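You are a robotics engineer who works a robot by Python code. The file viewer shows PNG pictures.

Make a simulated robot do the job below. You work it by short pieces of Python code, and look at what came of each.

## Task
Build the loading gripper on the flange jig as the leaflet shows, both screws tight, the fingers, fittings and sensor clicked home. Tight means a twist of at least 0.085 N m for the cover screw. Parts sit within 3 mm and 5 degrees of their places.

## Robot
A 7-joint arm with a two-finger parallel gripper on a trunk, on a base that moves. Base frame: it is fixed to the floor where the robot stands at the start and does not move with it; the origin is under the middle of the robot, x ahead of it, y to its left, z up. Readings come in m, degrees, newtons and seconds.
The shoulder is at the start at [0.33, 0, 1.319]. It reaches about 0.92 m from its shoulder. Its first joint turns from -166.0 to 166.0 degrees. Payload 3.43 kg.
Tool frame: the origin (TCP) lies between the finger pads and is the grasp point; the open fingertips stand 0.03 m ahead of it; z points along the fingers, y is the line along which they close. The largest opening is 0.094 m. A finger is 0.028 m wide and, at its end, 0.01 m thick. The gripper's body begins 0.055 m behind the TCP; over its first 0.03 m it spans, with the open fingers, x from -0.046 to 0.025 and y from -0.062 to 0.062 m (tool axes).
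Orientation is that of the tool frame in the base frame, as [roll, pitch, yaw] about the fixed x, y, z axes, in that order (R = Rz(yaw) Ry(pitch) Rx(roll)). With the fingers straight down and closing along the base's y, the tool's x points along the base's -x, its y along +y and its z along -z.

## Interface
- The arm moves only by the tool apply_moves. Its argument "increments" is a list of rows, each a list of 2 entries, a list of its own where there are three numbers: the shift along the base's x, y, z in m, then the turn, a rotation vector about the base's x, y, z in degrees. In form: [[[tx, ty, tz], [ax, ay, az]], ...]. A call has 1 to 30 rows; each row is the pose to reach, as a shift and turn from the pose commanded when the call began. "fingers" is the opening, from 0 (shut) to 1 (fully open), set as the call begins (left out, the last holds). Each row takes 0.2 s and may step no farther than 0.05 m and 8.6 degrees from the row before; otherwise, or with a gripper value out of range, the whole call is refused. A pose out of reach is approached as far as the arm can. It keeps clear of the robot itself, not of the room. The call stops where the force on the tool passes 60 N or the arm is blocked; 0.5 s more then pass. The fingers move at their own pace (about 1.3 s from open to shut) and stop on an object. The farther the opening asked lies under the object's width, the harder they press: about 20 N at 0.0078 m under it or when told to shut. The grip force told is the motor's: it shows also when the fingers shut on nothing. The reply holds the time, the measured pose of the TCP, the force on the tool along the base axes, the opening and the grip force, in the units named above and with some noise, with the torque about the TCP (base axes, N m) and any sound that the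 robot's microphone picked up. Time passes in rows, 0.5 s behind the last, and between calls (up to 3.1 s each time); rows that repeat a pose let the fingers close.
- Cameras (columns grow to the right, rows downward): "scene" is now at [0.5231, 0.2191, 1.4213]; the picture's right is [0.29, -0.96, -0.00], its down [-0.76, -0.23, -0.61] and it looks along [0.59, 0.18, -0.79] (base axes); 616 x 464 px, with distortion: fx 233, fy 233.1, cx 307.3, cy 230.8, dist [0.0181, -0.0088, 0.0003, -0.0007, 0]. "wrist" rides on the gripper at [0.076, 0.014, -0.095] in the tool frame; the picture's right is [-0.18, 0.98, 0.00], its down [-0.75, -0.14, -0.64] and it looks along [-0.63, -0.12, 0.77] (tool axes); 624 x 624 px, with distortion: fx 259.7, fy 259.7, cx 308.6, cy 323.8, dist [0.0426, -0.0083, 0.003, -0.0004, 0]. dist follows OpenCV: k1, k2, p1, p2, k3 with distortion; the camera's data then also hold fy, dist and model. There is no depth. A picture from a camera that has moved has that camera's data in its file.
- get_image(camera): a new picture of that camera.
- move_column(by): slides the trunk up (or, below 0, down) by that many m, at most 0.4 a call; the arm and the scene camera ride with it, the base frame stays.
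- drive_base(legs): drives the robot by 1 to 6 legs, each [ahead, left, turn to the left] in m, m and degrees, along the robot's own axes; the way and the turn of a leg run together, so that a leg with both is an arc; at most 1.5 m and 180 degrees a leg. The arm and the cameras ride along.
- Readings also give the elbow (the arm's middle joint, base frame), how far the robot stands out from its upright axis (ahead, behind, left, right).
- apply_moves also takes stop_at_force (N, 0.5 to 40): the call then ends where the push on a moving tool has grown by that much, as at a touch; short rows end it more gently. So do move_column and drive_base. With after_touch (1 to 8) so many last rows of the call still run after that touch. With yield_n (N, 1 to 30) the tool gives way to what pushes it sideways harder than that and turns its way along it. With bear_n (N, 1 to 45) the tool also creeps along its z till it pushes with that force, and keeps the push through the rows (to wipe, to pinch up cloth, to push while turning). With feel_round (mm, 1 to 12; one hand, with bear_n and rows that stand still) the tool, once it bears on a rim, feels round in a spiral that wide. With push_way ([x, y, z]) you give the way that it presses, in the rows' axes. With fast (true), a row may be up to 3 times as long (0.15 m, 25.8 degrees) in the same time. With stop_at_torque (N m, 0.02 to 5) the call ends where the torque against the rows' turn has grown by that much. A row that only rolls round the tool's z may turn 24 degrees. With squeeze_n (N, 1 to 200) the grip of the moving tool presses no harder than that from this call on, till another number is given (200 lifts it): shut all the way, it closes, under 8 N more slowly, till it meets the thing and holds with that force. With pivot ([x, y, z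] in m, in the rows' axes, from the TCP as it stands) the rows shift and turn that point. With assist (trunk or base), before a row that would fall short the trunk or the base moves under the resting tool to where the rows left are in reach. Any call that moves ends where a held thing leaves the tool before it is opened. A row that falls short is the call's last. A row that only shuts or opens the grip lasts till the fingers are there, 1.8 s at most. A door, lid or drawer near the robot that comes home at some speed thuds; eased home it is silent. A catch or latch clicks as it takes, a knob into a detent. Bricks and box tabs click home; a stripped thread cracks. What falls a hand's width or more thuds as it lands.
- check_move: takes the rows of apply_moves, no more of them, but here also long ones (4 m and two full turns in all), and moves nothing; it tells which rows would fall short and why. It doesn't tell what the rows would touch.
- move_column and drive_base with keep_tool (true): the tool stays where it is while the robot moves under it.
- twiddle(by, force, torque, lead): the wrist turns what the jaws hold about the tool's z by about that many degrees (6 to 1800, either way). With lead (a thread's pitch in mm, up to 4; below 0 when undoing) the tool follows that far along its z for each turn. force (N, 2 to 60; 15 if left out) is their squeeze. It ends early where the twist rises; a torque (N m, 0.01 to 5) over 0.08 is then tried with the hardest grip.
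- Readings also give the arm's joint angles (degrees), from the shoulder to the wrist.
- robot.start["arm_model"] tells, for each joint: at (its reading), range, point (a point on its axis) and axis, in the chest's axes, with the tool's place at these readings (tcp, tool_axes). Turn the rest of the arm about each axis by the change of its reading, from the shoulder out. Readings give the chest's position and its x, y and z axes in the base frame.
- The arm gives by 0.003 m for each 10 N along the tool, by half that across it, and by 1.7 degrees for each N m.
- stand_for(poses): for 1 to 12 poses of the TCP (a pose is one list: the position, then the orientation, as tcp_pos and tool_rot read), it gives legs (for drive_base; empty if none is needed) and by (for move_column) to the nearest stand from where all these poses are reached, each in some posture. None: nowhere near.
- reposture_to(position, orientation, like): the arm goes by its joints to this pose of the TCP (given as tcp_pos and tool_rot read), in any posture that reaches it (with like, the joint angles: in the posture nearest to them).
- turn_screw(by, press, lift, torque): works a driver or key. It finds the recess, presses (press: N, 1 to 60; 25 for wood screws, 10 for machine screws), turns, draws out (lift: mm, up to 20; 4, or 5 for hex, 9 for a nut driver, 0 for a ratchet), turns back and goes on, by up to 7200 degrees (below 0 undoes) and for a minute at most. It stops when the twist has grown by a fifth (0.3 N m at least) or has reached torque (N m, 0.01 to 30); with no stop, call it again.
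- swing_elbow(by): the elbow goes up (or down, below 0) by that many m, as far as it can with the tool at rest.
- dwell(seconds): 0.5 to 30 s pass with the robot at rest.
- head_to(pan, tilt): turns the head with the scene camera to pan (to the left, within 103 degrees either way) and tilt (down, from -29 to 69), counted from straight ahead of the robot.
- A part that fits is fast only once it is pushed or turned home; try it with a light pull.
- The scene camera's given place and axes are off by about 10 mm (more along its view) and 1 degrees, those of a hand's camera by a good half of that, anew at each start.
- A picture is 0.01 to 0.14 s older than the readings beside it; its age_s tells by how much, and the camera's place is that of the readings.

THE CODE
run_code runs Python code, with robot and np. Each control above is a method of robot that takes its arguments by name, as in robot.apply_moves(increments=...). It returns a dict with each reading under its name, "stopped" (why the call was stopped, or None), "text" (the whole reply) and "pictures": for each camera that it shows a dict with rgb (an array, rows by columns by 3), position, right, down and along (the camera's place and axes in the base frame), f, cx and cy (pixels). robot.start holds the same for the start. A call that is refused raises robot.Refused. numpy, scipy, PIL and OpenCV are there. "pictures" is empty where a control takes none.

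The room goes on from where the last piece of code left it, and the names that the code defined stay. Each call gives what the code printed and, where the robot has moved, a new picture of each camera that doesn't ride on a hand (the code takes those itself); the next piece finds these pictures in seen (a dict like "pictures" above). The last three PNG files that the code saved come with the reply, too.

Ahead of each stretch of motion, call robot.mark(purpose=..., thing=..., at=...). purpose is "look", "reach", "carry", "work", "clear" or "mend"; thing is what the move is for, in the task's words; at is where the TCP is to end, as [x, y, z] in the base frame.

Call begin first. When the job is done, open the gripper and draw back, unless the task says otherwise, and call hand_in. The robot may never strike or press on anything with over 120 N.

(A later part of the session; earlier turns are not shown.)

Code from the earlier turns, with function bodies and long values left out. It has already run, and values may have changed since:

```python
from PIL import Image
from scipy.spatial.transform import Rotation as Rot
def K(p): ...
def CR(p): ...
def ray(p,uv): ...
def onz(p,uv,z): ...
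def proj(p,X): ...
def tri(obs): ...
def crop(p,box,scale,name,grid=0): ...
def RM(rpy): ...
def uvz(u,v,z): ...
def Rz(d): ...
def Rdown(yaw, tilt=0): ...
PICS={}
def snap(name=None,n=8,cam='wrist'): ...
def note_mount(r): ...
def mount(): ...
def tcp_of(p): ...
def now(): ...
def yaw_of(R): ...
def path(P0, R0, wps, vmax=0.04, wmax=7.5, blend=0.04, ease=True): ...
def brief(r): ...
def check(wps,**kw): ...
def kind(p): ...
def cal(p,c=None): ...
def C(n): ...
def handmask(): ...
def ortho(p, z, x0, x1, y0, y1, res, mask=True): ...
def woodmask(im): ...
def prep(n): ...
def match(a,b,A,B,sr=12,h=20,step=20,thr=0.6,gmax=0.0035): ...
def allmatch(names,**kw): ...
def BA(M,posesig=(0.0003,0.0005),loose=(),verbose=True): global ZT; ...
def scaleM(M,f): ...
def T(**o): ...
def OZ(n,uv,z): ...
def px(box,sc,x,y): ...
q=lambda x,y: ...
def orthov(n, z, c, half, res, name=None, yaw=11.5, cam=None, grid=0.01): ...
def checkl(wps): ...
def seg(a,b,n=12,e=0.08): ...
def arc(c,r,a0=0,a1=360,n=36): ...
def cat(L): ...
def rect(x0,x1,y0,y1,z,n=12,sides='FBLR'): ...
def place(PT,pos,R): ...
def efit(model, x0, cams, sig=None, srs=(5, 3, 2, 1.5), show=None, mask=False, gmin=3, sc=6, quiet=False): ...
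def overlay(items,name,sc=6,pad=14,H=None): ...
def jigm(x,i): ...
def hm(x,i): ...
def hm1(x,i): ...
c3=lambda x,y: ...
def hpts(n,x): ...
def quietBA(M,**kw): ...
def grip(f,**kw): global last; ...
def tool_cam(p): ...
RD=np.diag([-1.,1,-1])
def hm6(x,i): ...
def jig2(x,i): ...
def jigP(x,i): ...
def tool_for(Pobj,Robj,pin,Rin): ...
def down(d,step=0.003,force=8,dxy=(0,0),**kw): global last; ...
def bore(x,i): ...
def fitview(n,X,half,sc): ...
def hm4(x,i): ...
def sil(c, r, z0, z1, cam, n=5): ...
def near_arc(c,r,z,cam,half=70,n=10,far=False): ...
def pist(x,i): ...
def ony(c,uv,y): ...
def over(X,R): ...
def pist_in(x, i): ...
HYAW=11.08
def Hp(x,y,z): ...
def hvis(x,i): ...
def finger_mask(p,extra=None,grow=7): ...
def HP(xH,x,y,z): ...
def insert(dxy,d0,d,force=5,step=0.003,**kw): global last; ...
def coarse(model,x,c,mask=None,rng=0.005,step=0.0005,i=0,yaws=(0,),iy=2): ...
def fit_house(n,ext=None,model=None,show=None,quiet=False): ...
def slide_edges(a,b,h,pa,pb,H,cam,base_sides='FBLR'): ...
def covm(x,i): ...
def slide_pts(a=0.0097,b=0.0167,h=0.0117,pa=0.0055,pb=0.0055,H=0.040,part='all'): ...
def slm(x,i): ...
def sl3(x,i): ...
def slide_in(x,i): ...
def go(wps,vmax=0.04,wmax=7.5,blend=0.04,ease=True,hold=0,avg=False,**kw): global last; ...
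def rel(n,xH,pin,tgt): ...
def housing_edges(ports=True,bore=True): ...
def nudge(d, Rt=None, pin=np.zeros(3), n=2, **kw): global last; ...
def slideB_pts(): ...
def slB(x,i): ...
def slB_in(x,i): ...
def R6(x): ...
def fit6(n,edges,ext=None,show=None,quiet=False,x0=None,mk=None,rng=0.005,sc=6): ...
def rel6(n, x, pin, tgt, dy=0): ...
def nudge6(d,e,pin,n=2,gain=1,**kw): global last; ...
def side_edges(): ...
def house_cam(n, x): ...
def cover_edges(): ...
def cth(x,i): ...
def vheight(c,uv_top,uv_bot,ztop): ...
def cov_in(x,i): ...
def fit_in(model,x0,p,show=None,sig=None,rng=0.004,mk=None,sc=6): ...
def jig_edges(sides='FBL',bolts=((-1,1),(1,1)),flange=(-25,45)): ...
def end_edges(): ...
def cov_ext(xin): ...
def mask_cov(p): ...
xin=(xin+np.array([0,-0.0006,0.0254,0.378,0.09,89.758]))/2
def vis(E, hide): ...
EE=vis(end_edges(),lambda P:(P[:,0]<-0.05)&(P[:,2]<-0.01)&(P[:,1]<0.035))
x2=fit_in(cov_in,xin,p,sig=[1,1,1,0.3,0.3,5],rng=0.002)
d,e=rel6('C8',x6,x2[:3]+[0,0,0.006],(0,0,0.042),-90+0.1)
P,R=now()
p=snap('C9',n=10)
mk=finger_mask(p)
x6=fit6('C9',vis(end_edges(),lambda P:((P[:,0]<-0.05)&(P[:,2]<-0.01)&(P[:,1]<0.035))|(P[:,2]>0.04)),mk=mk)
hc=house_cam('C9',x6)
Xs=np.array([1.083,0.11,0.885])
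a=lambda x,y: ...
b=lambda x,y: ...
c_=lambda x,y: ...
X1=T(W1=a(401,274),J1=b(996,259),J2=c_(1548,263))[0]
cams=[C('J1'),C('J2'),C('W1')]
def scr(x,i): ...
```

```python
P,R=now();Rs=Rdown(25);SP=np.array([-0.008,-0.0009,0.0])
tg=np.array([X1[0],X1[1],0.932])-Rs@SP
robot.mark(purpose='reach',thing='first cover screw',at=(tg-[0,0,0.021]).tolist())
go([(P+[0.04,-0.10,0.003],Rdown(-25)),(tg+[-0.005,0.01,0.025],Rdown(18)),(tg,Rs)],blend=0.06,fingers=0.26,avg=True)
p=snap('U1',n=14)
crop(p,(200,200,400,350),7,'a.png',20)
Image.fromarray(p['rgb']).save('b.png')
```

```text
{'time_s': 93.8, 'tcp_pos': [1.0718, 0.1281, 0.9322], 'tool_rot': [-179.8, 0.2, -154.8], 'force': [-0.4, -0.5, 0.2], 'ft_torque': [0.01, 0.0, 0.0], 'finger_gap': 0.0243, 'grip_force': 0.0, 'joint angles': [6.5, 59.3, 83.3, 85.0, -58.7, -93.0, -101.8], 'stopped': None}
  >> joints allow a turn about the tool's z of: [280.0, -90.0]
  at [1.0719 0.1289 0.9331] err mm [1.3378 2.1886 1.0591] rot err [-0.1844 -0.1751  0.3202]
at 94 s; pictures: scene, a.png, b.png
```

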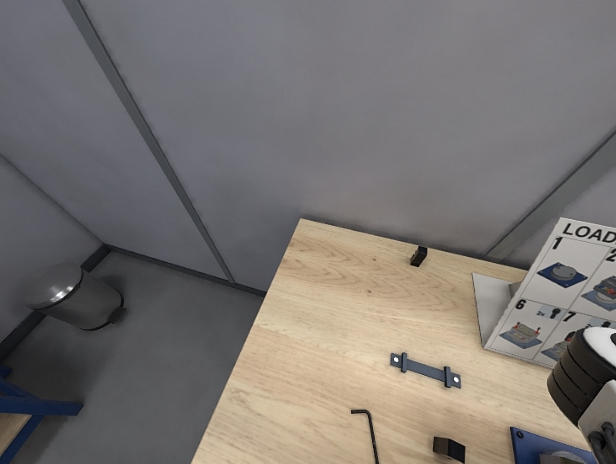

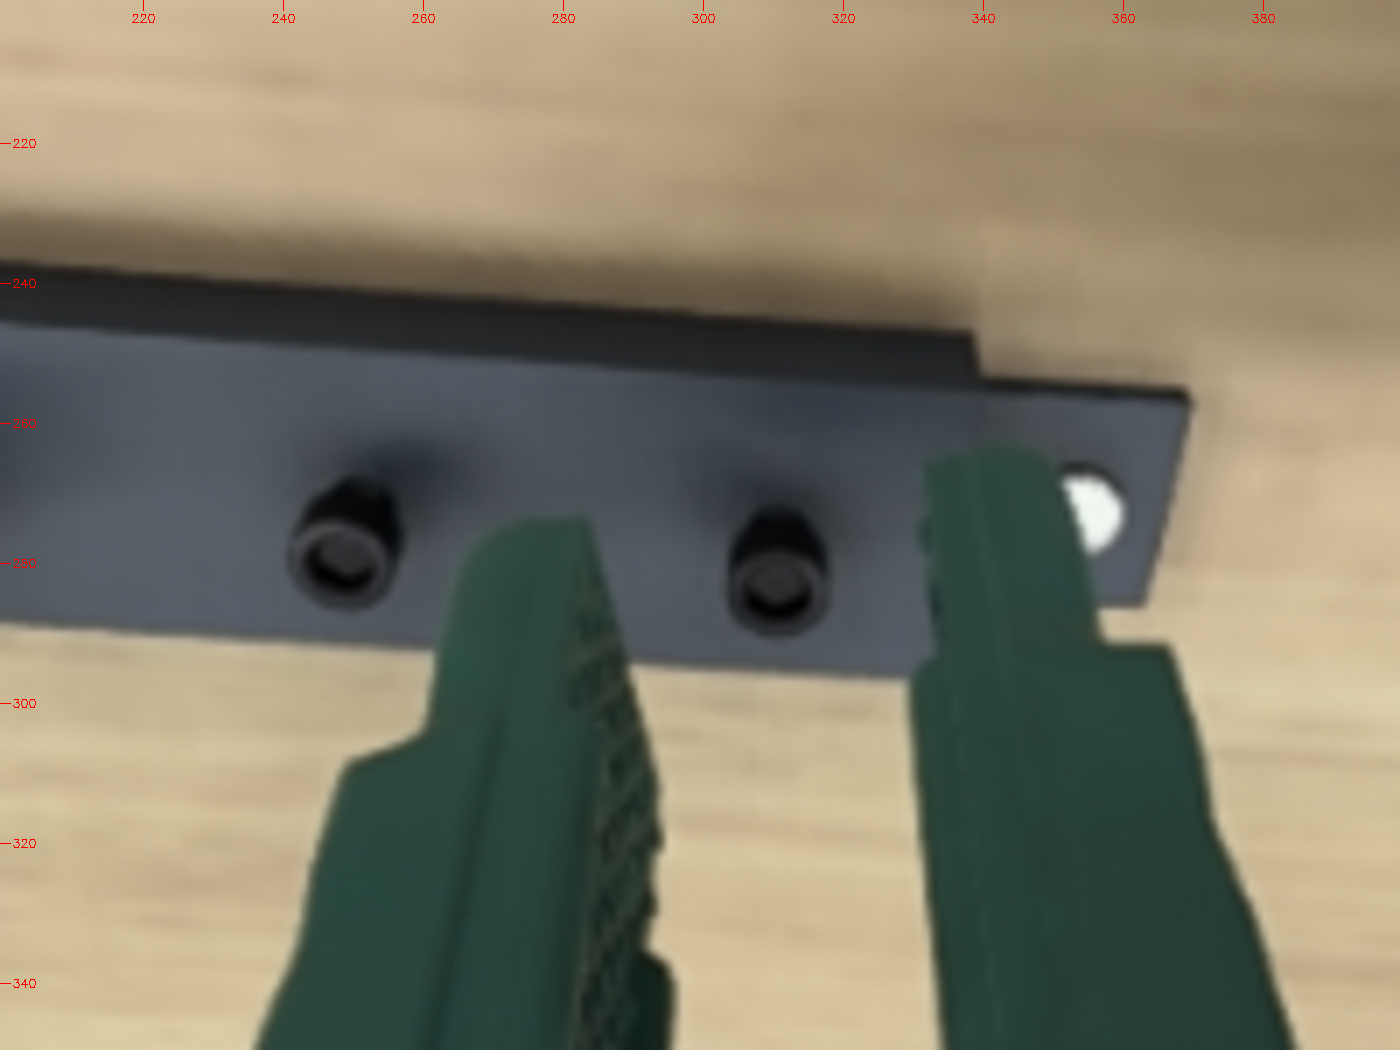

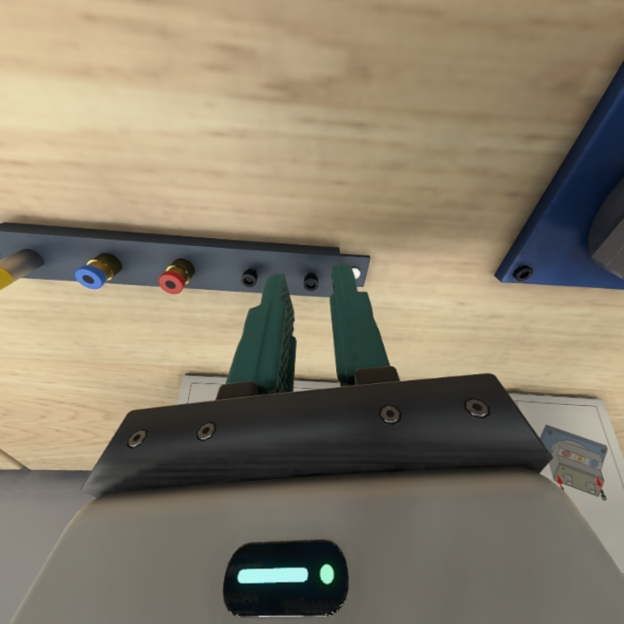

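```python
cams=[C('U1'),C('J1'),C('J2'),C('W1')]
def strip(x,i):
    cx,cy,yaw,z0,w,h,zt,r,pitch,ox1,ox2,e=x[:12];off=np.r_[0,0,0] if i==0 else x[12+3*(i-1):15+3*(i-1)]
    Rr=Rz(yaw);o=np.array([cx,cy,z0])+off;cp=Rr.T@(cams[i]['position']-o)
    L=[seg((-w,-0.07,h),(-w,0.012,h),14),seg((w,-0.065,h),(w,0.012,h),12)]
    if i<3: L.append(seg((-w,-0.07,0),(-w,0.012,0),14))
    if i in(1,2,3): L.append(seg((-w,e,h),(w,e,h),6))
    for c in((ox1,0),(ox2,-pitch)):
        L.append(near_arc(c,r,zt,cp,85,10,far=True))
        if i<3: L+=sil(c,r,zt-0.004,zt-.001,cp,3)
    return place(cat(L),o,Rr)
mk=np.ones((624,624),np.uint8);mk[260:330,262:297]=0;mk[260:330,328:370]=0
x0=[X1[0],X1[1],11.2,0.8603,0.015,0.014,0.0253,0.0045,0.04,0,0,0.017]+[0]*9
x0=coarse(strip,x0,cams[0],mk,rng=0.003);x0[12:]=np.tile([X1[0]-x0[0],X1[1]-x0[1],0],3)
xst=efit(strip,x0,cams,srs=(3,2,1.5),show='a.png',sc=5,sig=[1,1,5,0.0005,1,1,1,1,1,0.0005,0.0005,1]+[0.0012]*9,mask=mk)
```

```text
fit [ 1.08    0.1298 11.1769  0.8608  0.016   0.0134  0.0242  0.0047  0.0398 -0.0005 -0.0005  0.0172 -0.0008 -0.0005 -0.0009 -0.0011 -0.001  -0.0003
 -0.0004 -0.0002 -0.0008] sd [0.0003 0.0001 0.0793 0.0007 0.0001 0.0002 0.0004 0.0001 0.0002 0.0002 0.0002 0.0003 0.0004 0.0007 0.0006 0.0004 0.001  0.0006 0.0003 0.0004 0.0013] n 280 med px 0.12
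at 94 s; pictures: a.png
```

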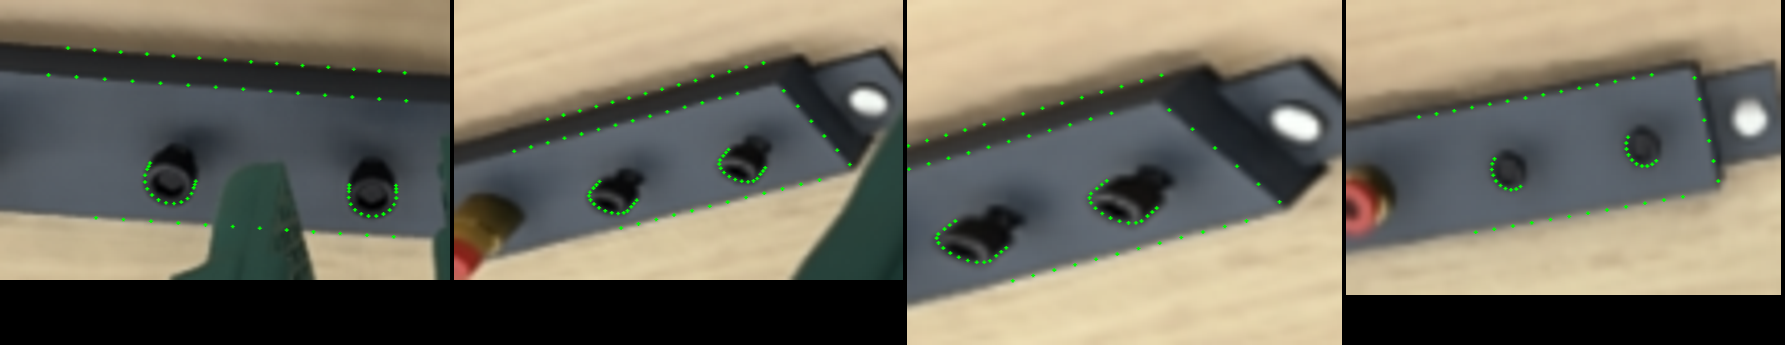

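```python
STR=dict(w=0.016,h=0.0134,zt=0.0242,r=0.0047)
S1pos=np.array([xst[0],xst[1],xst[3]])+Rz(xst[2])@np.array([xst[9],0,0])
go([(np.array([S1pos[0],S1pos[1],0.9108])-Rs@SP,Rs)],vmax=0.02,fingers=0.21)
p=snap('U2',n=14)
def strip1(n,x0,heads=(0,1),show=None,yr=(-0.07,0.012)):
    c=C(n);mk=finger_mask(PICS[n],grow=5)
    def m(x,i):
        cx,cy,yaw,z0=x[:4];w,h,zt,r=STR['w'],STR['h'],STR['zt'],STR['r'];Rr=Rz(yaw);o=np.array([cx,cy,z0]);cp=Rr.T@(c['position']-o)
        L=[seg((-w,yr[0],h),(-w,yr[1],h),20),seg((w,yr[0],h),(w,yr[1],h),20),seg((-w,yr[0],0),(-w,yr[1],0),20)]
        for k in heads:
            q=(x[4+2*k],-0.04*k+x[5+2*k]);L+=[near_arc(q,r,zt,cp,85,10,far=True)]+sil(q,r,zt-0.004,zt-.001,cp,3)
        return place(cat(L),o,Rr)
    x=coarse(m,list(x0[:4])+[-0.0005,0,-0.0005,0],c,mk,rng=0.004)
    x=efit(m,x,[c],srs=(2,1.5),mask=mk,show=show,sig=[1,1,0.5,0.001,0.0005,0.0003,0.0005,0.0003],sc=8)
    P,R=tcp_of(PICS[n])
    out=[R.T@(np.array([x[0],x[1],x[3]])+Rz(x[2])@np.array([x[4+2*k],-0.04*k+x[5+2*k],0.0247])-P) for k in heads];print('head tops in tool mm',np.array(out)*1e3);return x,out
x,hd=strip1('U2',xst,show='a.png')
```

```text
{'time_s': 94.8, 'tcp_pos': [1.0721, 0.1255, 0.9114], 'tool_rot': [-179.8, 0.2, -154.8], 'force': [-0.1, -0.7, -0.9], 'ft_torque': [-0.01, 0.02, -0.03], 'finger_gap': 0.0195, 'grip_force': 0.0, 'joint angles': [7.0, 57.6, 84.0, 82.8, -57.0, -91.0, -100.8], 'stopped': None}
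  >> joints allow a turn about the tool's z of: [280.0, -100.0]
  at [1.0706 0.125  0.9099] err mm [-1.2625 -2.1675 -0.8778] rot err [-0.2033 -0.0754  0.2024]
fit [ 1.0793  0.1284 11.1743  0.8599 -0.0002 -0.     -0.0001  0.    ] sd [0.0002 0.0002 0.0986 0.0003 0.0001 0.0002 0.0001 0.0002] n 82 med px 0.1
head tops in tool mm [[ -9.0471  -0.4567  25.2732]
 [  0.5189 -39.2366  25.4224]]
at 95 s; pictures: scene, a.png
```

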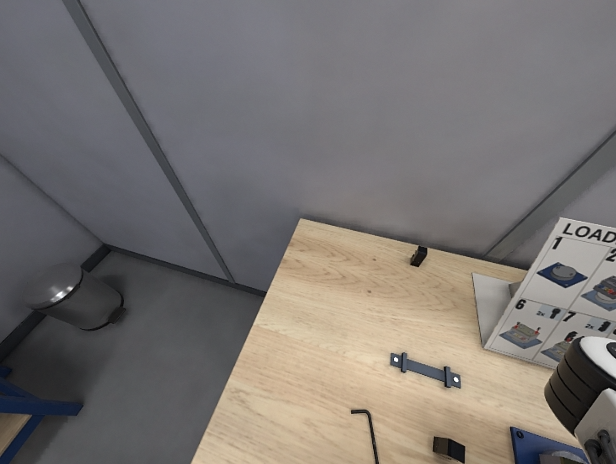

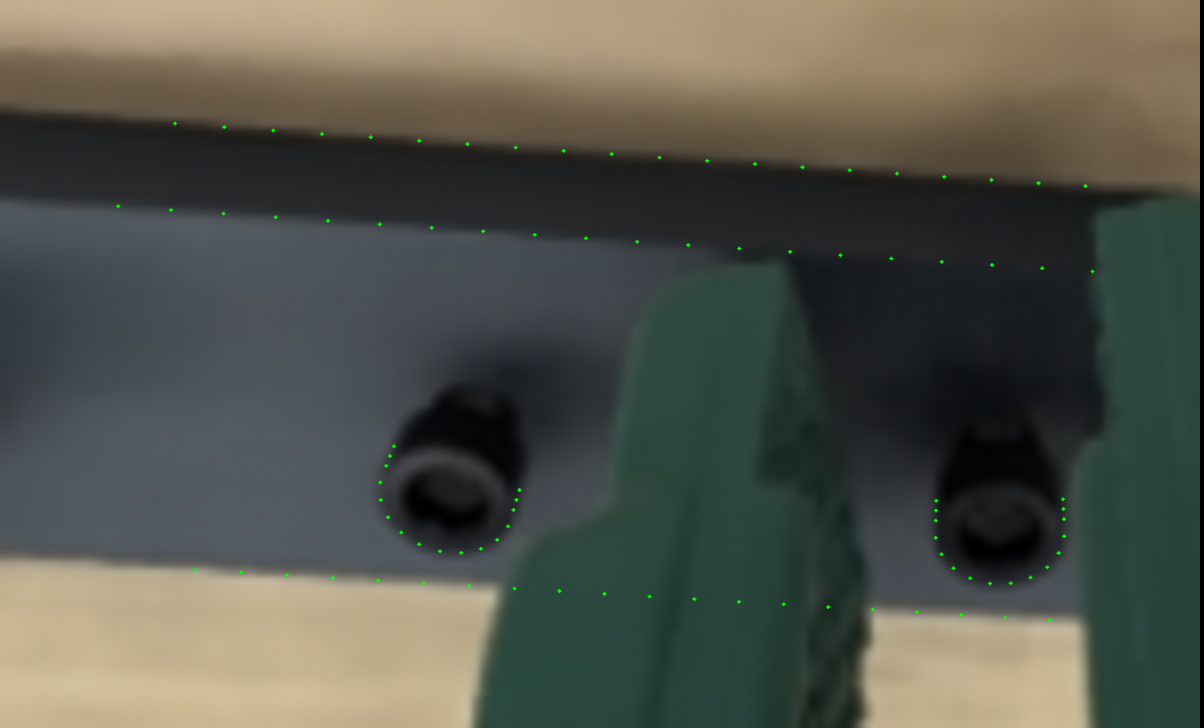

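```python
P,R=now()
nudge(R@np.array([-0.0011,0.0004,0.0001]),n=1)
p=snap('U3',n=12);x,hd=strip1('U3',x)
grip(0.0)
p=snap('U4',n=12);x4,_=strip1('U4',x,heads=(1,))
crop(p,(270,250,350,330),12,'a.png',10)
```

```text
{'time_s': 95.1, 'tcp_pos': [1.0721, 0.1255, 0.9115], 'tool_rot': [-179.8, 0.2, -154.8], 'force': [-0.5, -0.5, 0.7], 'ft_torque': [0.03, 0.01, -0.01], 'finger_gap': 0.0195, 'grip_force': 0.2, 'joint angles': [7.0, 57.6, 84.0, 82.9, -57.0, -91.0, -100.8], 'stopped': None}
  >> joints allow a turn about the tool's z of: [280.0, -100.0]
fit [ 1.0792  0.1284 11.1533  0.86   -0.0003 -0.     -0.0001  0.    ] sd [0.0002 0.0002 0.0973 0.0003 0.0001 0.0002 0.0001 0.0002] n 82 med px 0.11
head tops in tool mm [[ -9.0429  -0.5399  25.433 ]
 [  0.4757 -39.3209  25.5979]]
{'time_s': 95.9, 'tcp_pos': [1.0727, 0.1257, 0.9115], 'tool_rot': [-179.8, 0.2, -155.3], 'force': [0.7, 0.3, -0.7], 'ft_torque': [0.02, 0.0, -0.02], 'finger_gap': 0.0078, 'grip_force': 20.2, 'joint angles': [6.9, 57.7, 84.0, 82.8, -57.1, -91.0, -100.2], 'stopped': None}
  >> mean force: [0.0, 0.32, -0.16]
  >> joints allow a turn about the tool's z of: [280.0, -100.0]
fit [ 1.0792  0.1283 11.1798  0.861  -0.0005  0.     -0.     -0.    ] sd [0.0002 0.0003 0.1092 0.0004 0.0005 0.0003 0.0001 0.0003] n 69 med px 0.1
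head tops in tool mm [[  1.151  -39.4337  26.6171]]
at 96 s; pictures: scene, a.png
```

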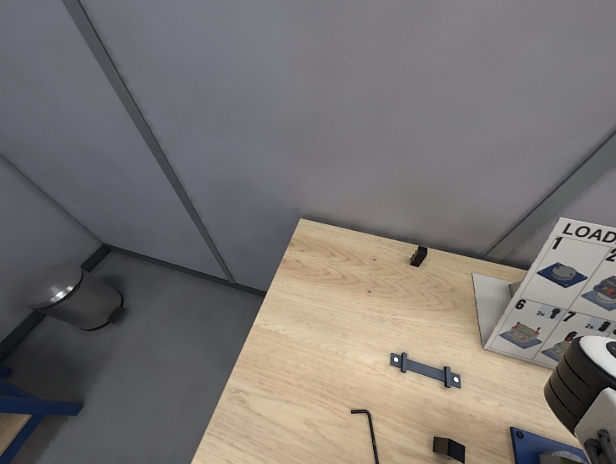

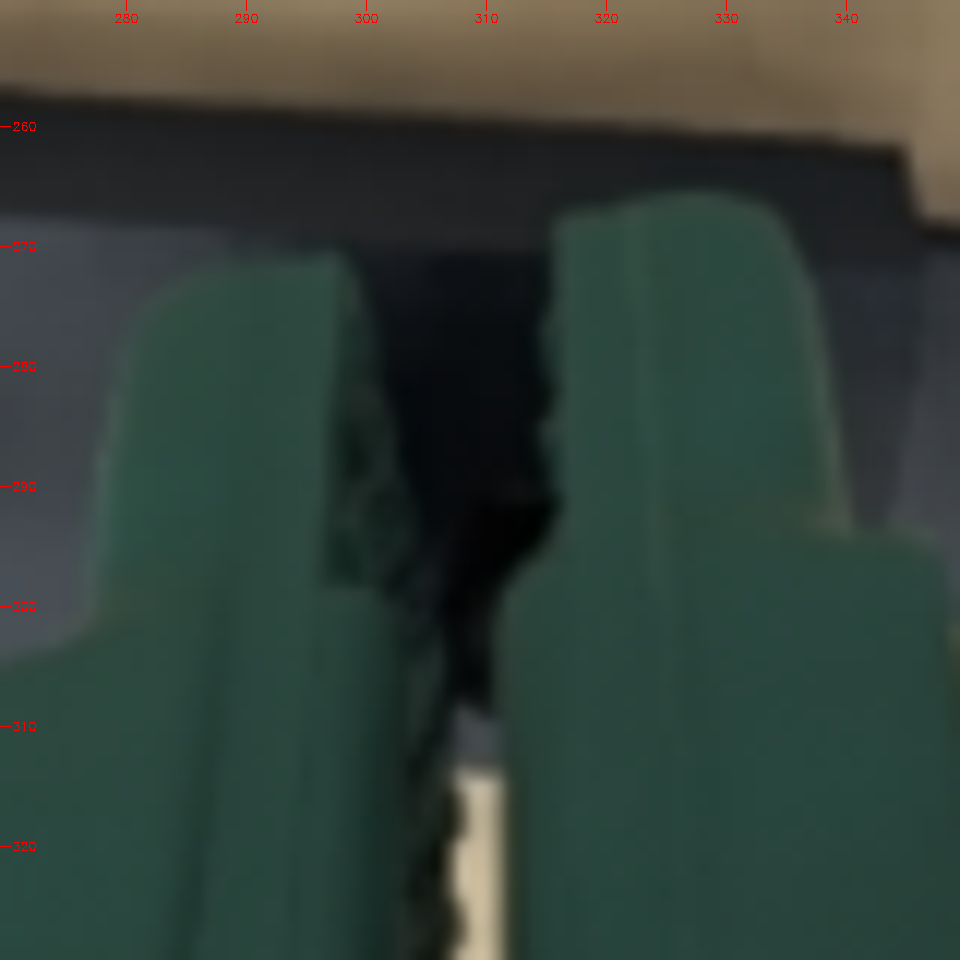

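```python
P,R=now();Rj=Rdown(30)
pin=np.array([-0.009,-0.0009,0.0254+0.021])   # tip, length still a guess
T1=Hp(-0.019,0.04,0.048+0.008)-Rj@pin
robot.mark(purpose='carry',thing='first cover screw',at=(T1-[0,0,0.015]).tolist())
go([(P+[0,0,0.028],R),(P+[-0.045,0.04,0.075],R)],vmax=0.025,blend=0.02,avg=True)
p=snap('U5',n=14)
crop(p,(280,255,345,325),14,'a.png',10)
```

```text
{'time_s': 97.6, 'tcp_pos': [1.0286, 0.167, 0.9871], 'tool_rot': [-179.8, 0.2, -155.3], 'force': [0.2, -0.1, -1.1], 'ft_torque': [0.02, -0.01, 0.01], 'finger_gap': 0.0078, 'grip_force': 19.5, 'joint angles': [-0.1, 60.4, 83.4, 101.7, -61.6, -101.3, -109.5], 'stopped': None}
  >> joints allow a turn about the tool's z of: [290.0, -70.0]
  at [1.0273 0.1654 0.9871] err mm [ 0.9133  0.0088 -0.0671] rot err [ 0.0773 -0.0052 -0.0139]
at 98 s; pictures: scene, a.png
```

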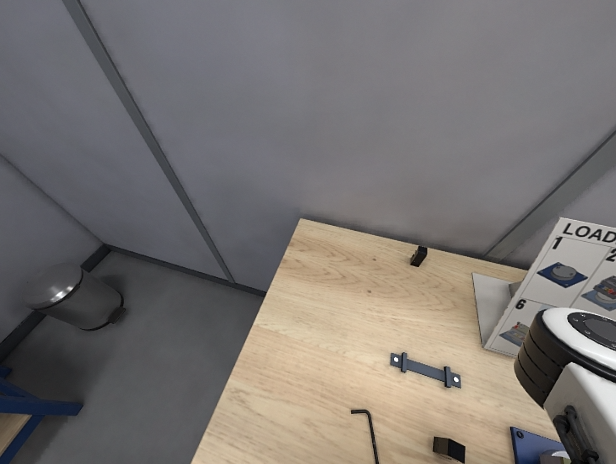

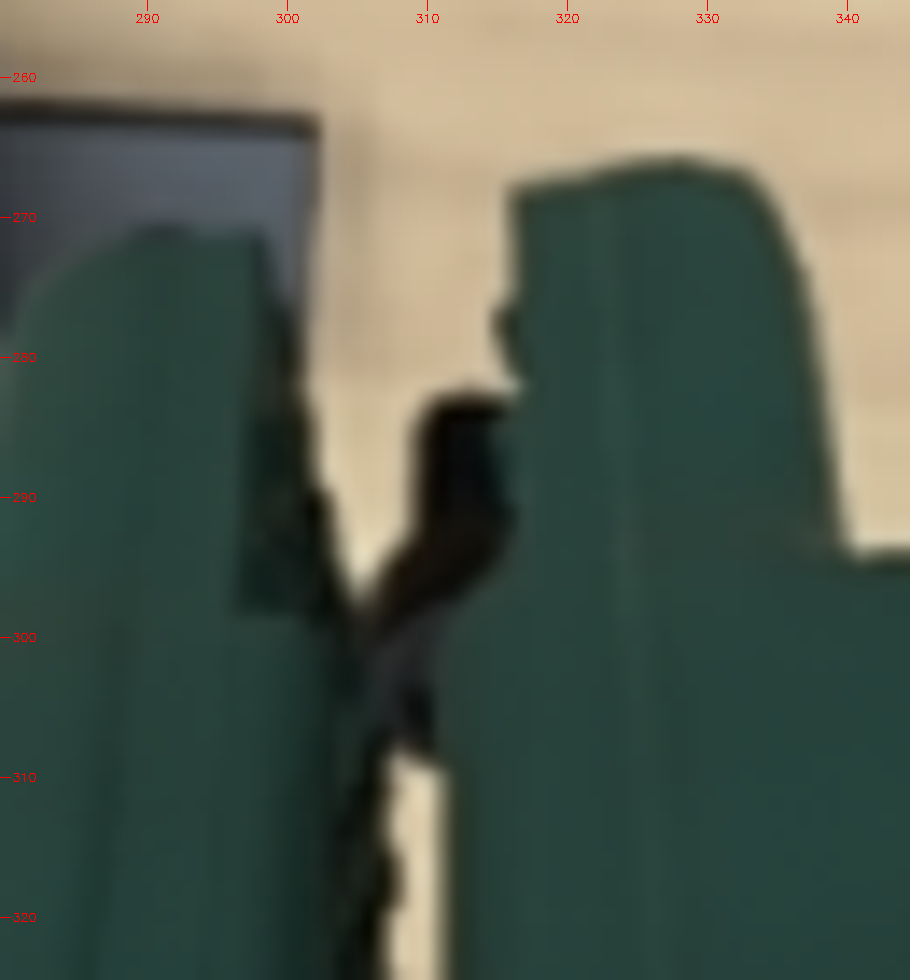

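```python
tc=tool_cam(PICS['U5'])
def onx(c,uv,x): o,d=ray(c,uv);return (o+d*(x-o[0])/d[0])*1e3
print('tip near edge',onx(tc,(312.7,282.4),-0.009+0.0022))
print('head far edge at z=25.6',onz(tc,(310.5,309.2),0.0258)*1e3,onz(tc,(308,308.0),0.0258)*1e3)
print('shank left edge',onx(tc,(309.1,286),-0.0086),onx(tc,(309.0,292),-0.0086))
def screw_pts(top,L=0.021,lean=(0,0),cam=None):
    Ro=RD@Rot.from_rotvec([lean[0],lean[1],0],degrees=True).as_matrix();cp=Ro.T@(cam-np.array(top));c=(0,0)
    return place(cat([arc((0,0,-0.0003),0.0043,n=20),near_arc(c,0.0043,-0.005,cp,90,10),near_arc(c,0.0023,-L,cp,90,8)]+sil(c,0.0025,-L+0.001,-0.008,cp,5)),top,Ro)
overlay([(tc,screw_pts([-0.009,-0.0009,0.0254],L,cam=tc['position'])[0]) for L in(0.019,0.021)],'a.png',sc=16)
```

```text
tip near edge [-6.8    -1.0251 48.8859]
head far edge at z=25.6 [-10.9011  -3.1386  25.8   ] [-9.7899 -4.4295 25.8   ]
shank left edge [-8.6    -3.7019 48.1393] [-8.6    -3.7209 40.9979]
at 98 s; pictures: a.png
```

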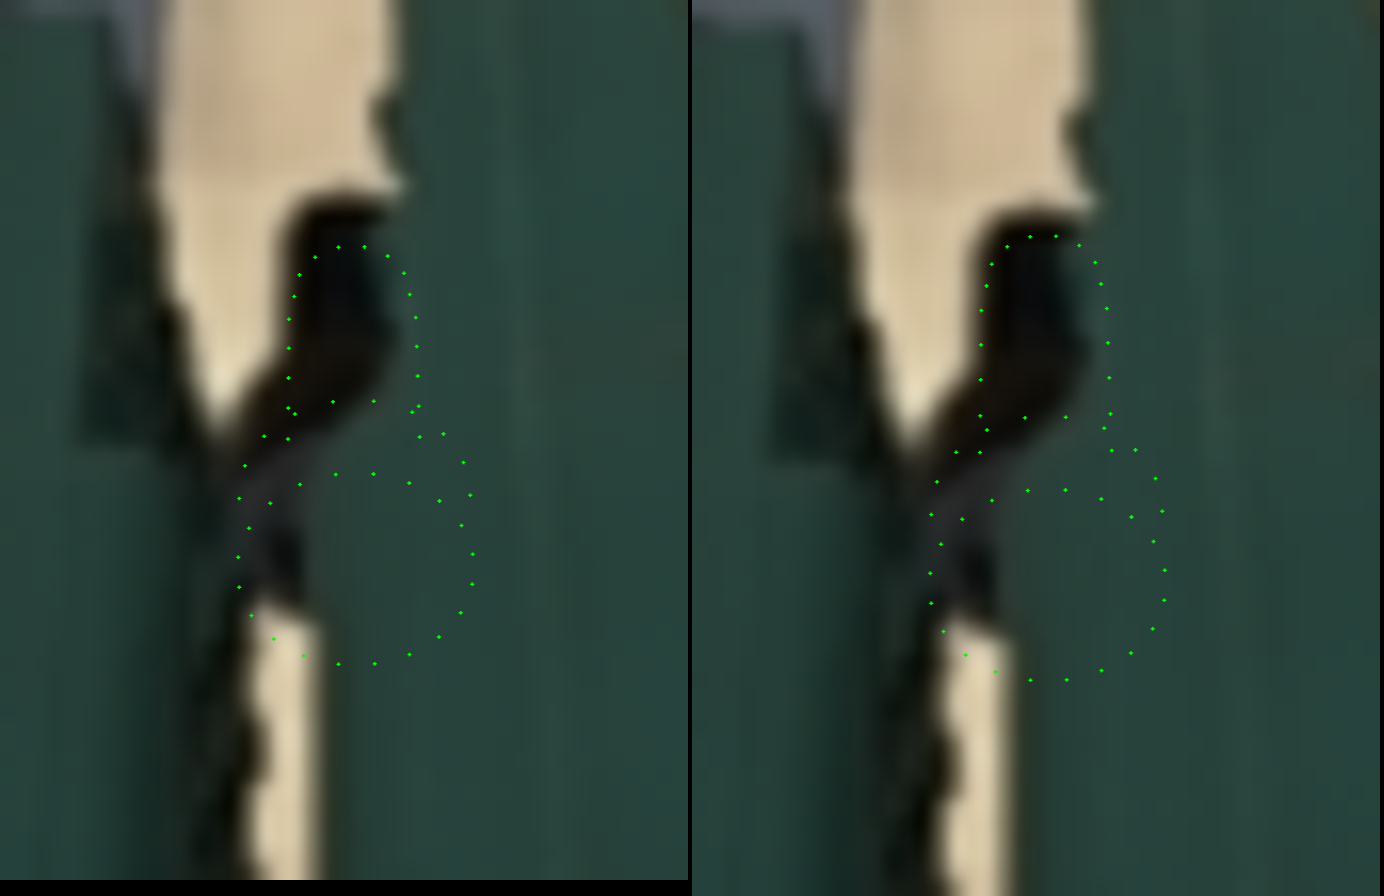

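```python
P,R=now();Rj=Rdown(30)
pin=np.array([-0.0082,-0.001,0.047])
T1=Hp(-0.019,0.04,0.048+0.007)-Rj@pin
go([(np.array([0.95,0.245,1.008]),Rj),(T1+[-0.002,-0.012,0.012],Rj),(T1,Rj)],vmax=0.032,blend=0.04,avg=True)
p=snap('U6',n=14)
def asm_edges():
    L=[(cover_edges()[0]+[0,0,0.048],cover_edges()[1])]
    P_,T_=L[0];k=~((abs(P_[:,0])<0.008)&(abs(P_[:,1])<0.04));L=[(P_[k],T_[k])]
    L+=[arc((-.042,y,.022),.0104,n=14) for y in(-.032,0,.032)]+[arc((-.042,y,.022),.004,n=8) for y in(-.032,0,.032)]+[seg((-.054,-.05,.022),(-.054,.05,.022),14)]
    return cat(L)
sext=np.vstack([arc(pin,0.003)[0],arc(pin-[0,0,0.021],0.005)[0]])
x6=fit6('U6',asm_edges(),sext,show='a.png');d,e=rel6('U6',x6,pin,(-0.019,0.04,0.048),30-HYAW)
crop(p,(280,255,345,325),14,'b.png',10)
```

```text
{'time_s': 99.7, 'tcp_pos': [0.945, 0.3468, 0.9921], 'tool_rot': [179.8, 0.0, -150.0], 'force': [0.4, -0.3, -0.3], 'ft_torque': [-0.03, 0.03, 0.03], 'finger_gap': 0.0078, 'grip_force': 20.1, 'joint angles': [-32.0, 69.7, 104.2, 132.3, -65.8, -93.8, -120.0], 'stopped': None}
  >> joints allow a turn about the tool's z of: [310.0, -60.0]
  at [0.9454 0.3473 0.9915] err mm [-1.8439 -0.0993 -0.4692] rot err [0.1174 0.1713 0.0779]
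fit [ 0.9824  0.3155 11.0167  0.89   -0.2033 -0.3807] sd [0.0001 0.0002 0.1284 0.0002 0.3034 0.1463] n 130 med px 0.19
part - place (housing axes) mm [-2.994  -0.1543  6.8468]  turn error deg [0.3207 0.552  0.1412]
at 100 s; pictures: scene, a.png, b.png
```

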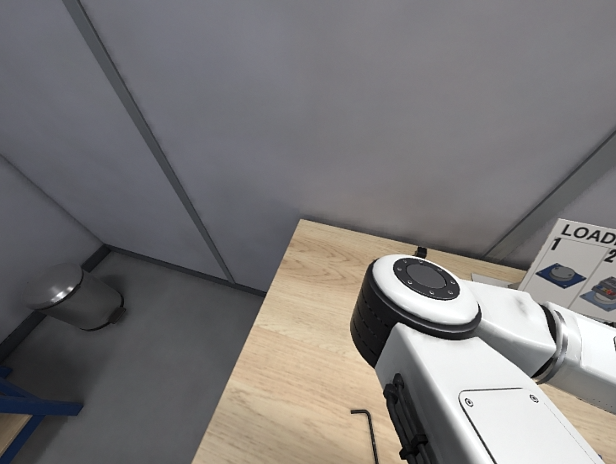

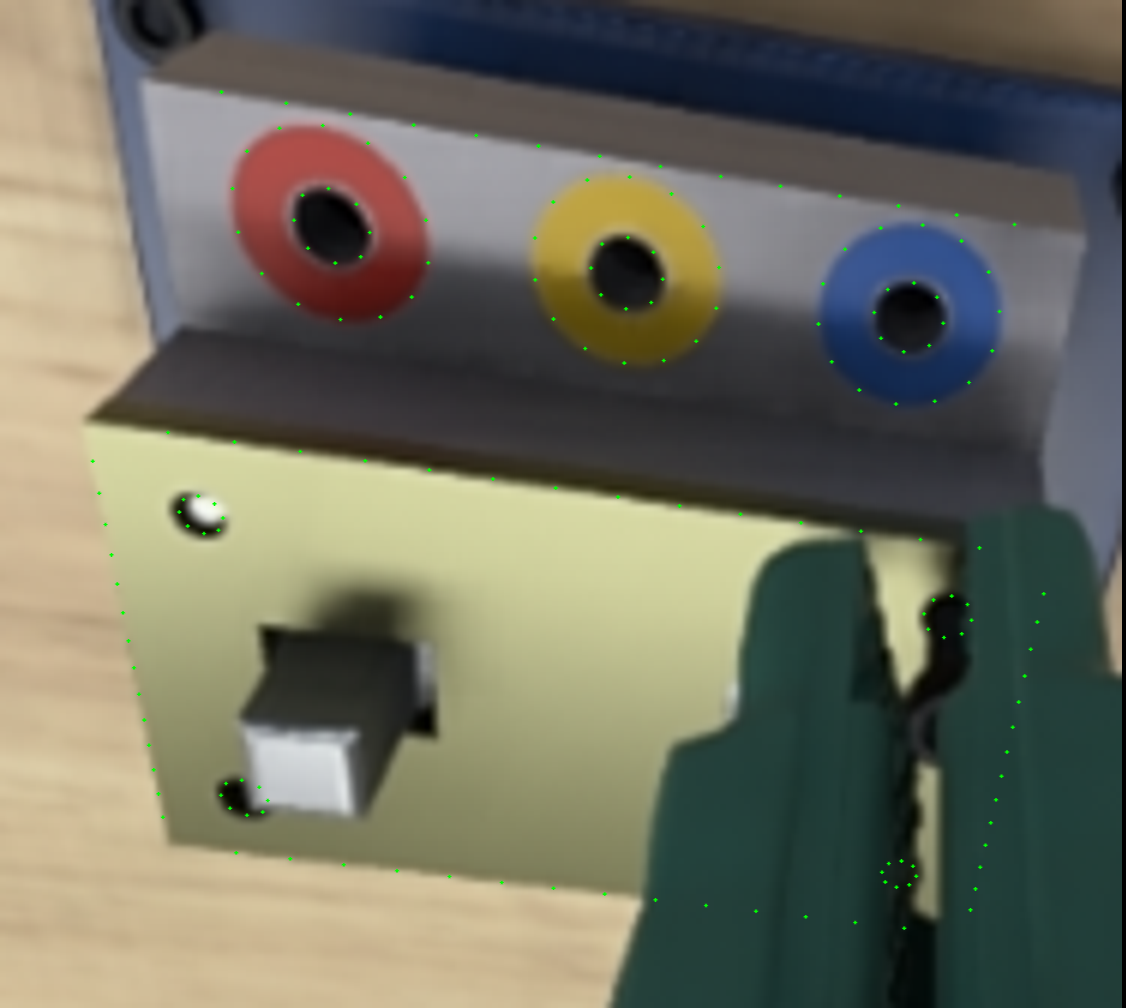

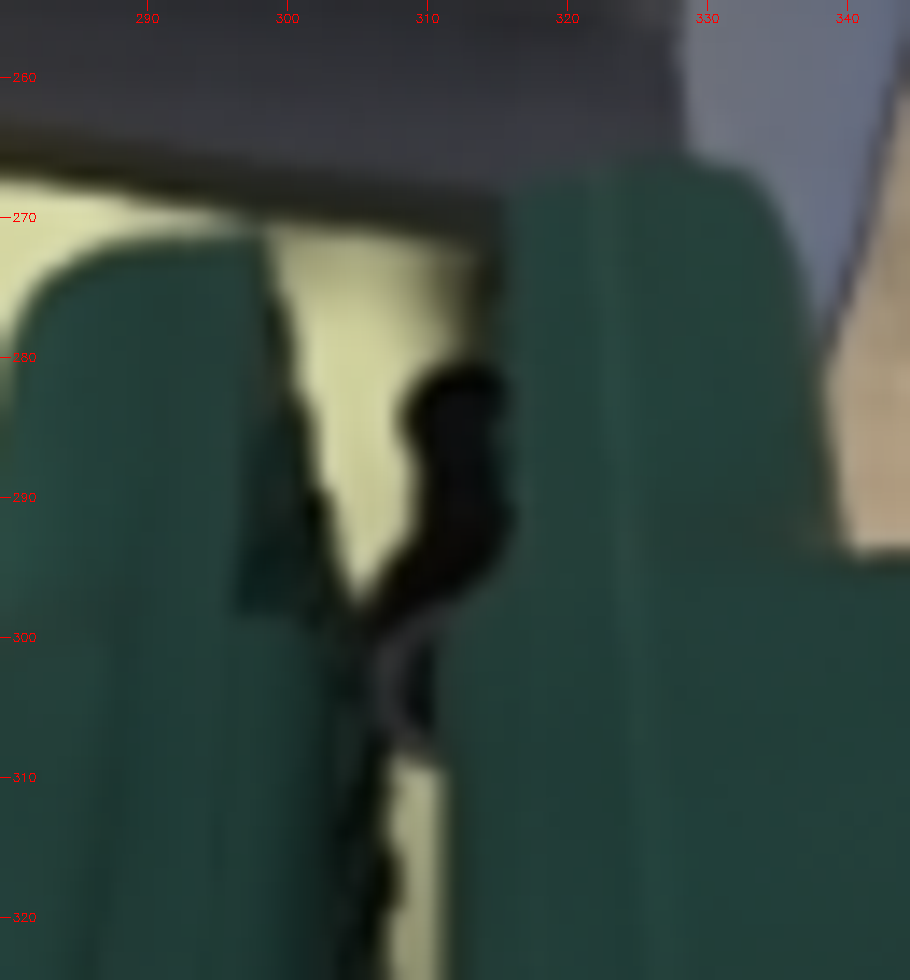

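```python
H0=21.0
d,e=rel6('U6',x6,pin,(-0.019,0.04,0.048),H0-HYAW)
nudge6(-d*[0.75,0.75,1]+[0,0,0.002],e*[0.5,0.6,1],pin,n=3)
p=snap('U7',n=14)
x6=fit6('U7',asm_edges(),sext);d,e=rel6('U7',x6,pin,(-0.019,0.04,0.048),H0-HYAW)
crop(p,(280,255,345,325),14,'b.png',10)
```

```text
part - place (housing axes) mm [-2.994  -0.1543  6.8468]  turn error deg [0.3634 0.5257 9.1411]
{'time_s': 100.8, 'tcp_pos': [0.9476, 0.3496, 0.9881], 'tool_rot': [-179.6, 0.5, -158.7], 'force': [0.8, 0.3, 0.1], 'ft_torque': [0.02, 0.0, -0.01], 'finger_gap': 0.0078, 'grip_force': 19.4, 'joint angles': [-31.8, 71.7, 105.6, 132.3, -65.6, -91.1, -111.8], 'stopped': None}
  >> joints allow a turn about the tool's z of: [310.0, -70.0]
fit [ 0.9821  0.3165 10.9887  0.8904 -0.1046 -0.2046] sd [0.0001 0.0002 0.1175 0.0002 0.2548 0.1413] n 125 med px 0.2
part - place (housing axes) mm [ 0.2629 -0.0486  3.218 ]  turn error deg [-0.058  -0.2176  0.3752]
at 101 s; pictures: scene, b.png
```

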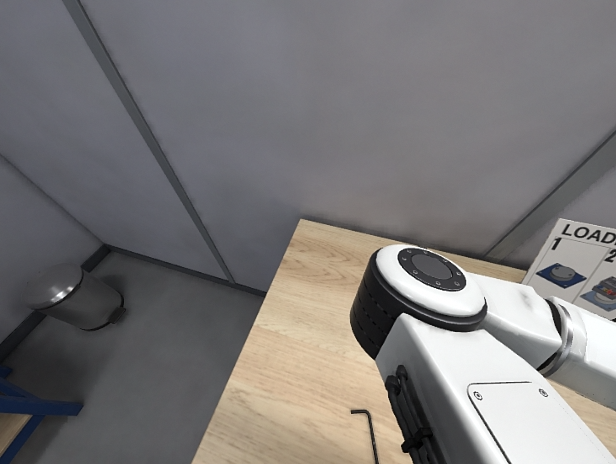

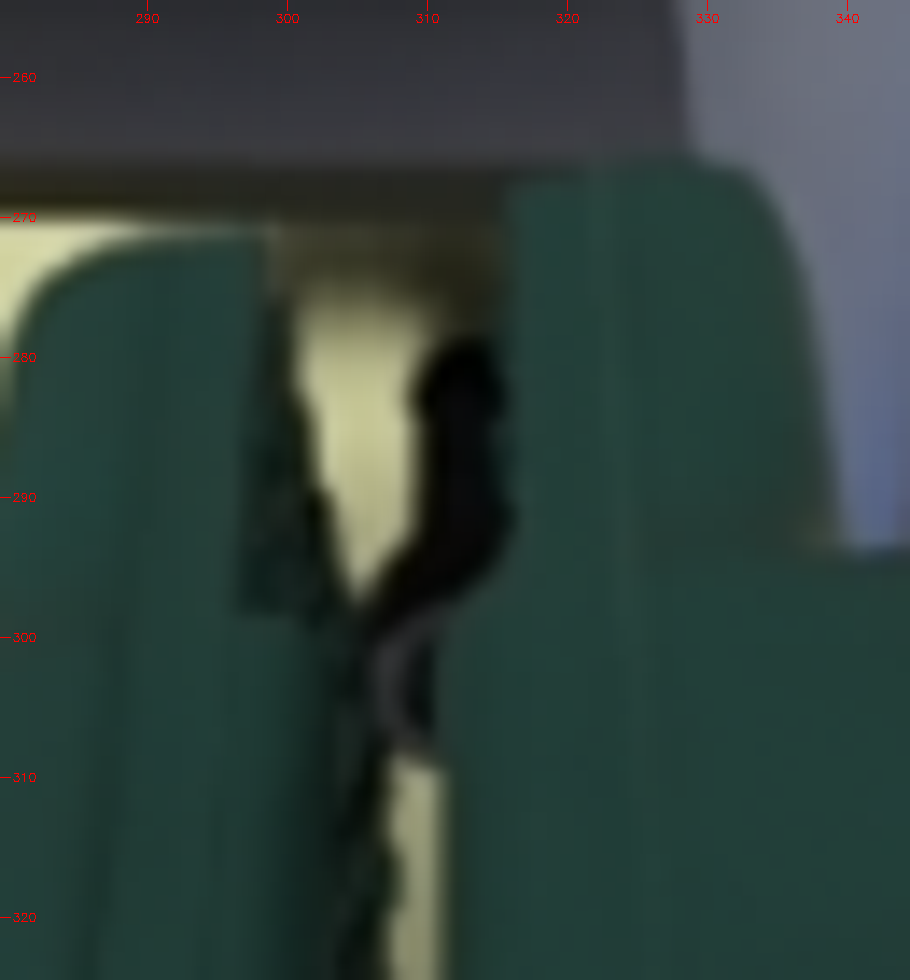

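```python
insert((-0.0003,0.0),0.0015,0.017,force=3,step=0.002)
p=snap('U8',n=14)
x6=fit6('U8',asm_edges(),sext);d,e=rel6('U8',x6,pin,(-0.019,0.04,0.048),H0-HYAW)
crop(p,(270,255,350,335),12,'b.png',10)
```

```text
{'time_s': 103.1, 'tcp_pos': [0.9489, 0.3494, 0.9742], 'tool_rot': [-179.6, 0.5, -158.7], 'force': [0.0, -0.6, 1.9], 'ft_torque': [0.02, 0.02, -0.02], 'finger_gap': 0.0078, 'grip_force': 20.3, 'joint angles': [-32.2, 70.7, 107.4, 131.4, -63.8, -90.3, -111.3], 'stopped': "stopped in row 9: the force on the tool changed by as much as was asked; the commanded pose now lies on the row's line, as far along as the tool got"}
  >> joints allow a turn about the tool's z of: [310.0, -80.0]
  >> stopped in row 9: the force on the tool changed by as much as was asked; the commanded pose now lies on the row's line, as far along as the tool got
  moved mm [ -1.1403   0.3098 -13.9472] at [0.9464 0.3507 0.9745]
fit [ 0.9813  0.317  11.1483  0.8897 -0.1873 -0.2059] sd [0.0002 0.0002 0.1151 0.0002 0.2696 0.1473] n 122 med px 0.2
part - place (housing axes) mm [-0.0966 -0.1448 -9.9818]  turn error deg [-0.001  -0.186   0.1789]
at 103 s; pictures: scene, b.png
```

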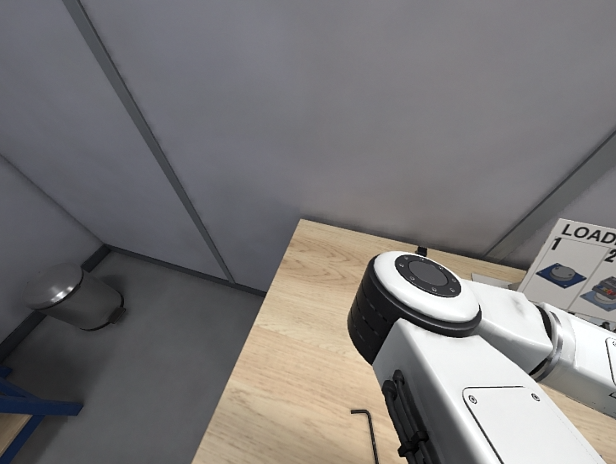

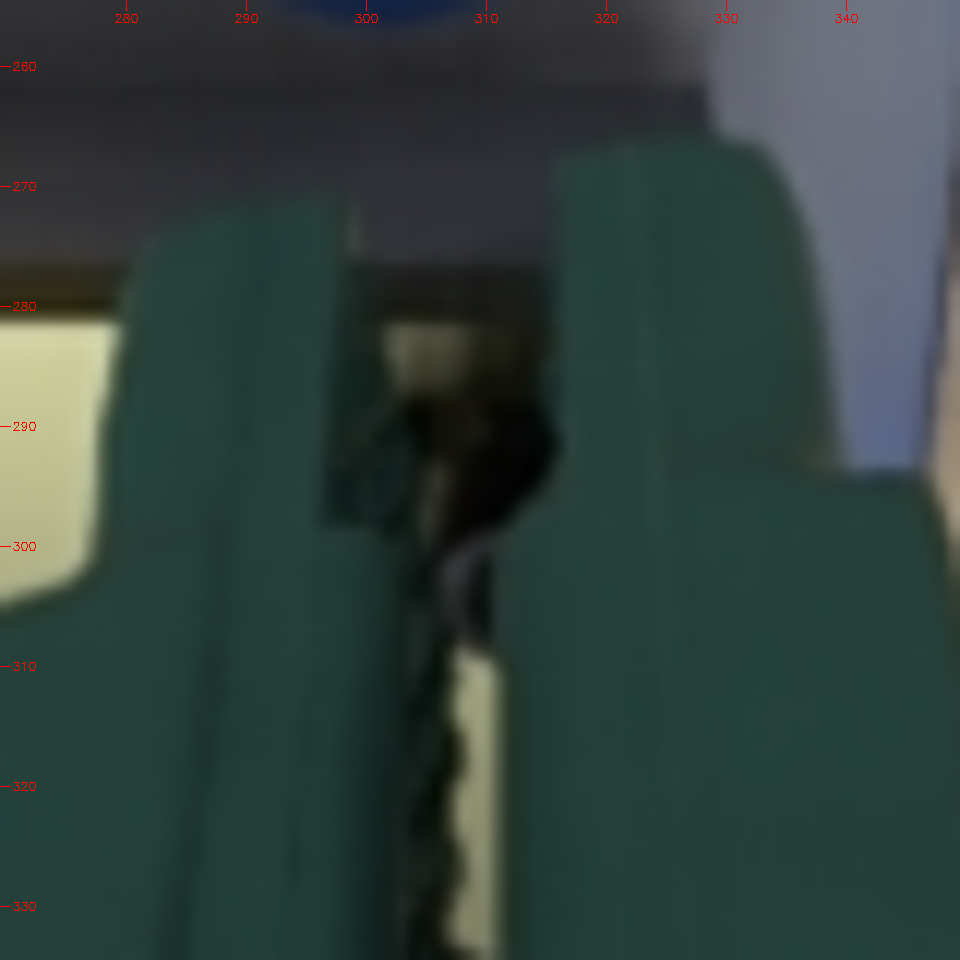

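```python
def arc_rows(piv_tool,ang,dz=0,shift=(0,0),step=8.0,ease=False,R=None):
    R=now()[1] if R is None else R
    r=R@np.array([piv_tool[0],piv_tool[1],0]);r[2]=0
    n=int(np.ceil(abs(ang)/step-1e-6));ts=np.linspace(0,1,n+1)[1:]
    return [[(r-Rz(ang*t)@r+np.array([shift[0],shift[1],dz])*t).tolist(),[0,0,float(ang*t)]] for t in ts]
PIV=(-0.008,0.0)
robot.mark(purpose='work',thing='first cover screw',at=now()[0].tolist())
last=robot.apply_moves(increments=arc_rows(PIV,-96,dz=-0.0009),stop_at_torque=0.15);brief(last)
p=snap('U9',n=12)
x6=fit6('U9',asm_edges(),sext);d,e=rel6('U9',x6,pin,(-0.019,0.04,0.048),-75-HYAW)
crop(p,(240,235,380,365),7,'b.png',10)
```

```text
{'time_s': 105.8, 'tcp_pos': [0.9531, 0.3605, 0.9735], 'tool_rot': [-179.9, 0.9, 104.8], 'force': [1.8, -4.1, 6.4], 'ft_torque': [-0.19, -0.08, -0.02], 'finger_gap': 0.0078, 'grip_force': 20.4, 'joint angles': [-26.2, 88.4, 116.6, 131.0, -70.3, -70.6, -21.1], 'stopped': None}
  >> joints allow a turn about the tool's z of: [210.0, -180.0]
fit [ 0.9798  0.3153 10.8086  0.89    0.0248  0.9758] sd [0.0003 0.0003 0.262  0.0006 0.2731 0.4751] n 37 med px 0.1
part - place (housing axes) mm [ -0.6889   0.0996 -10.5617]  turn error deg [-0.7281 -1.0448  0.0681]
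at 106 s; pictures: scene, b.png
```

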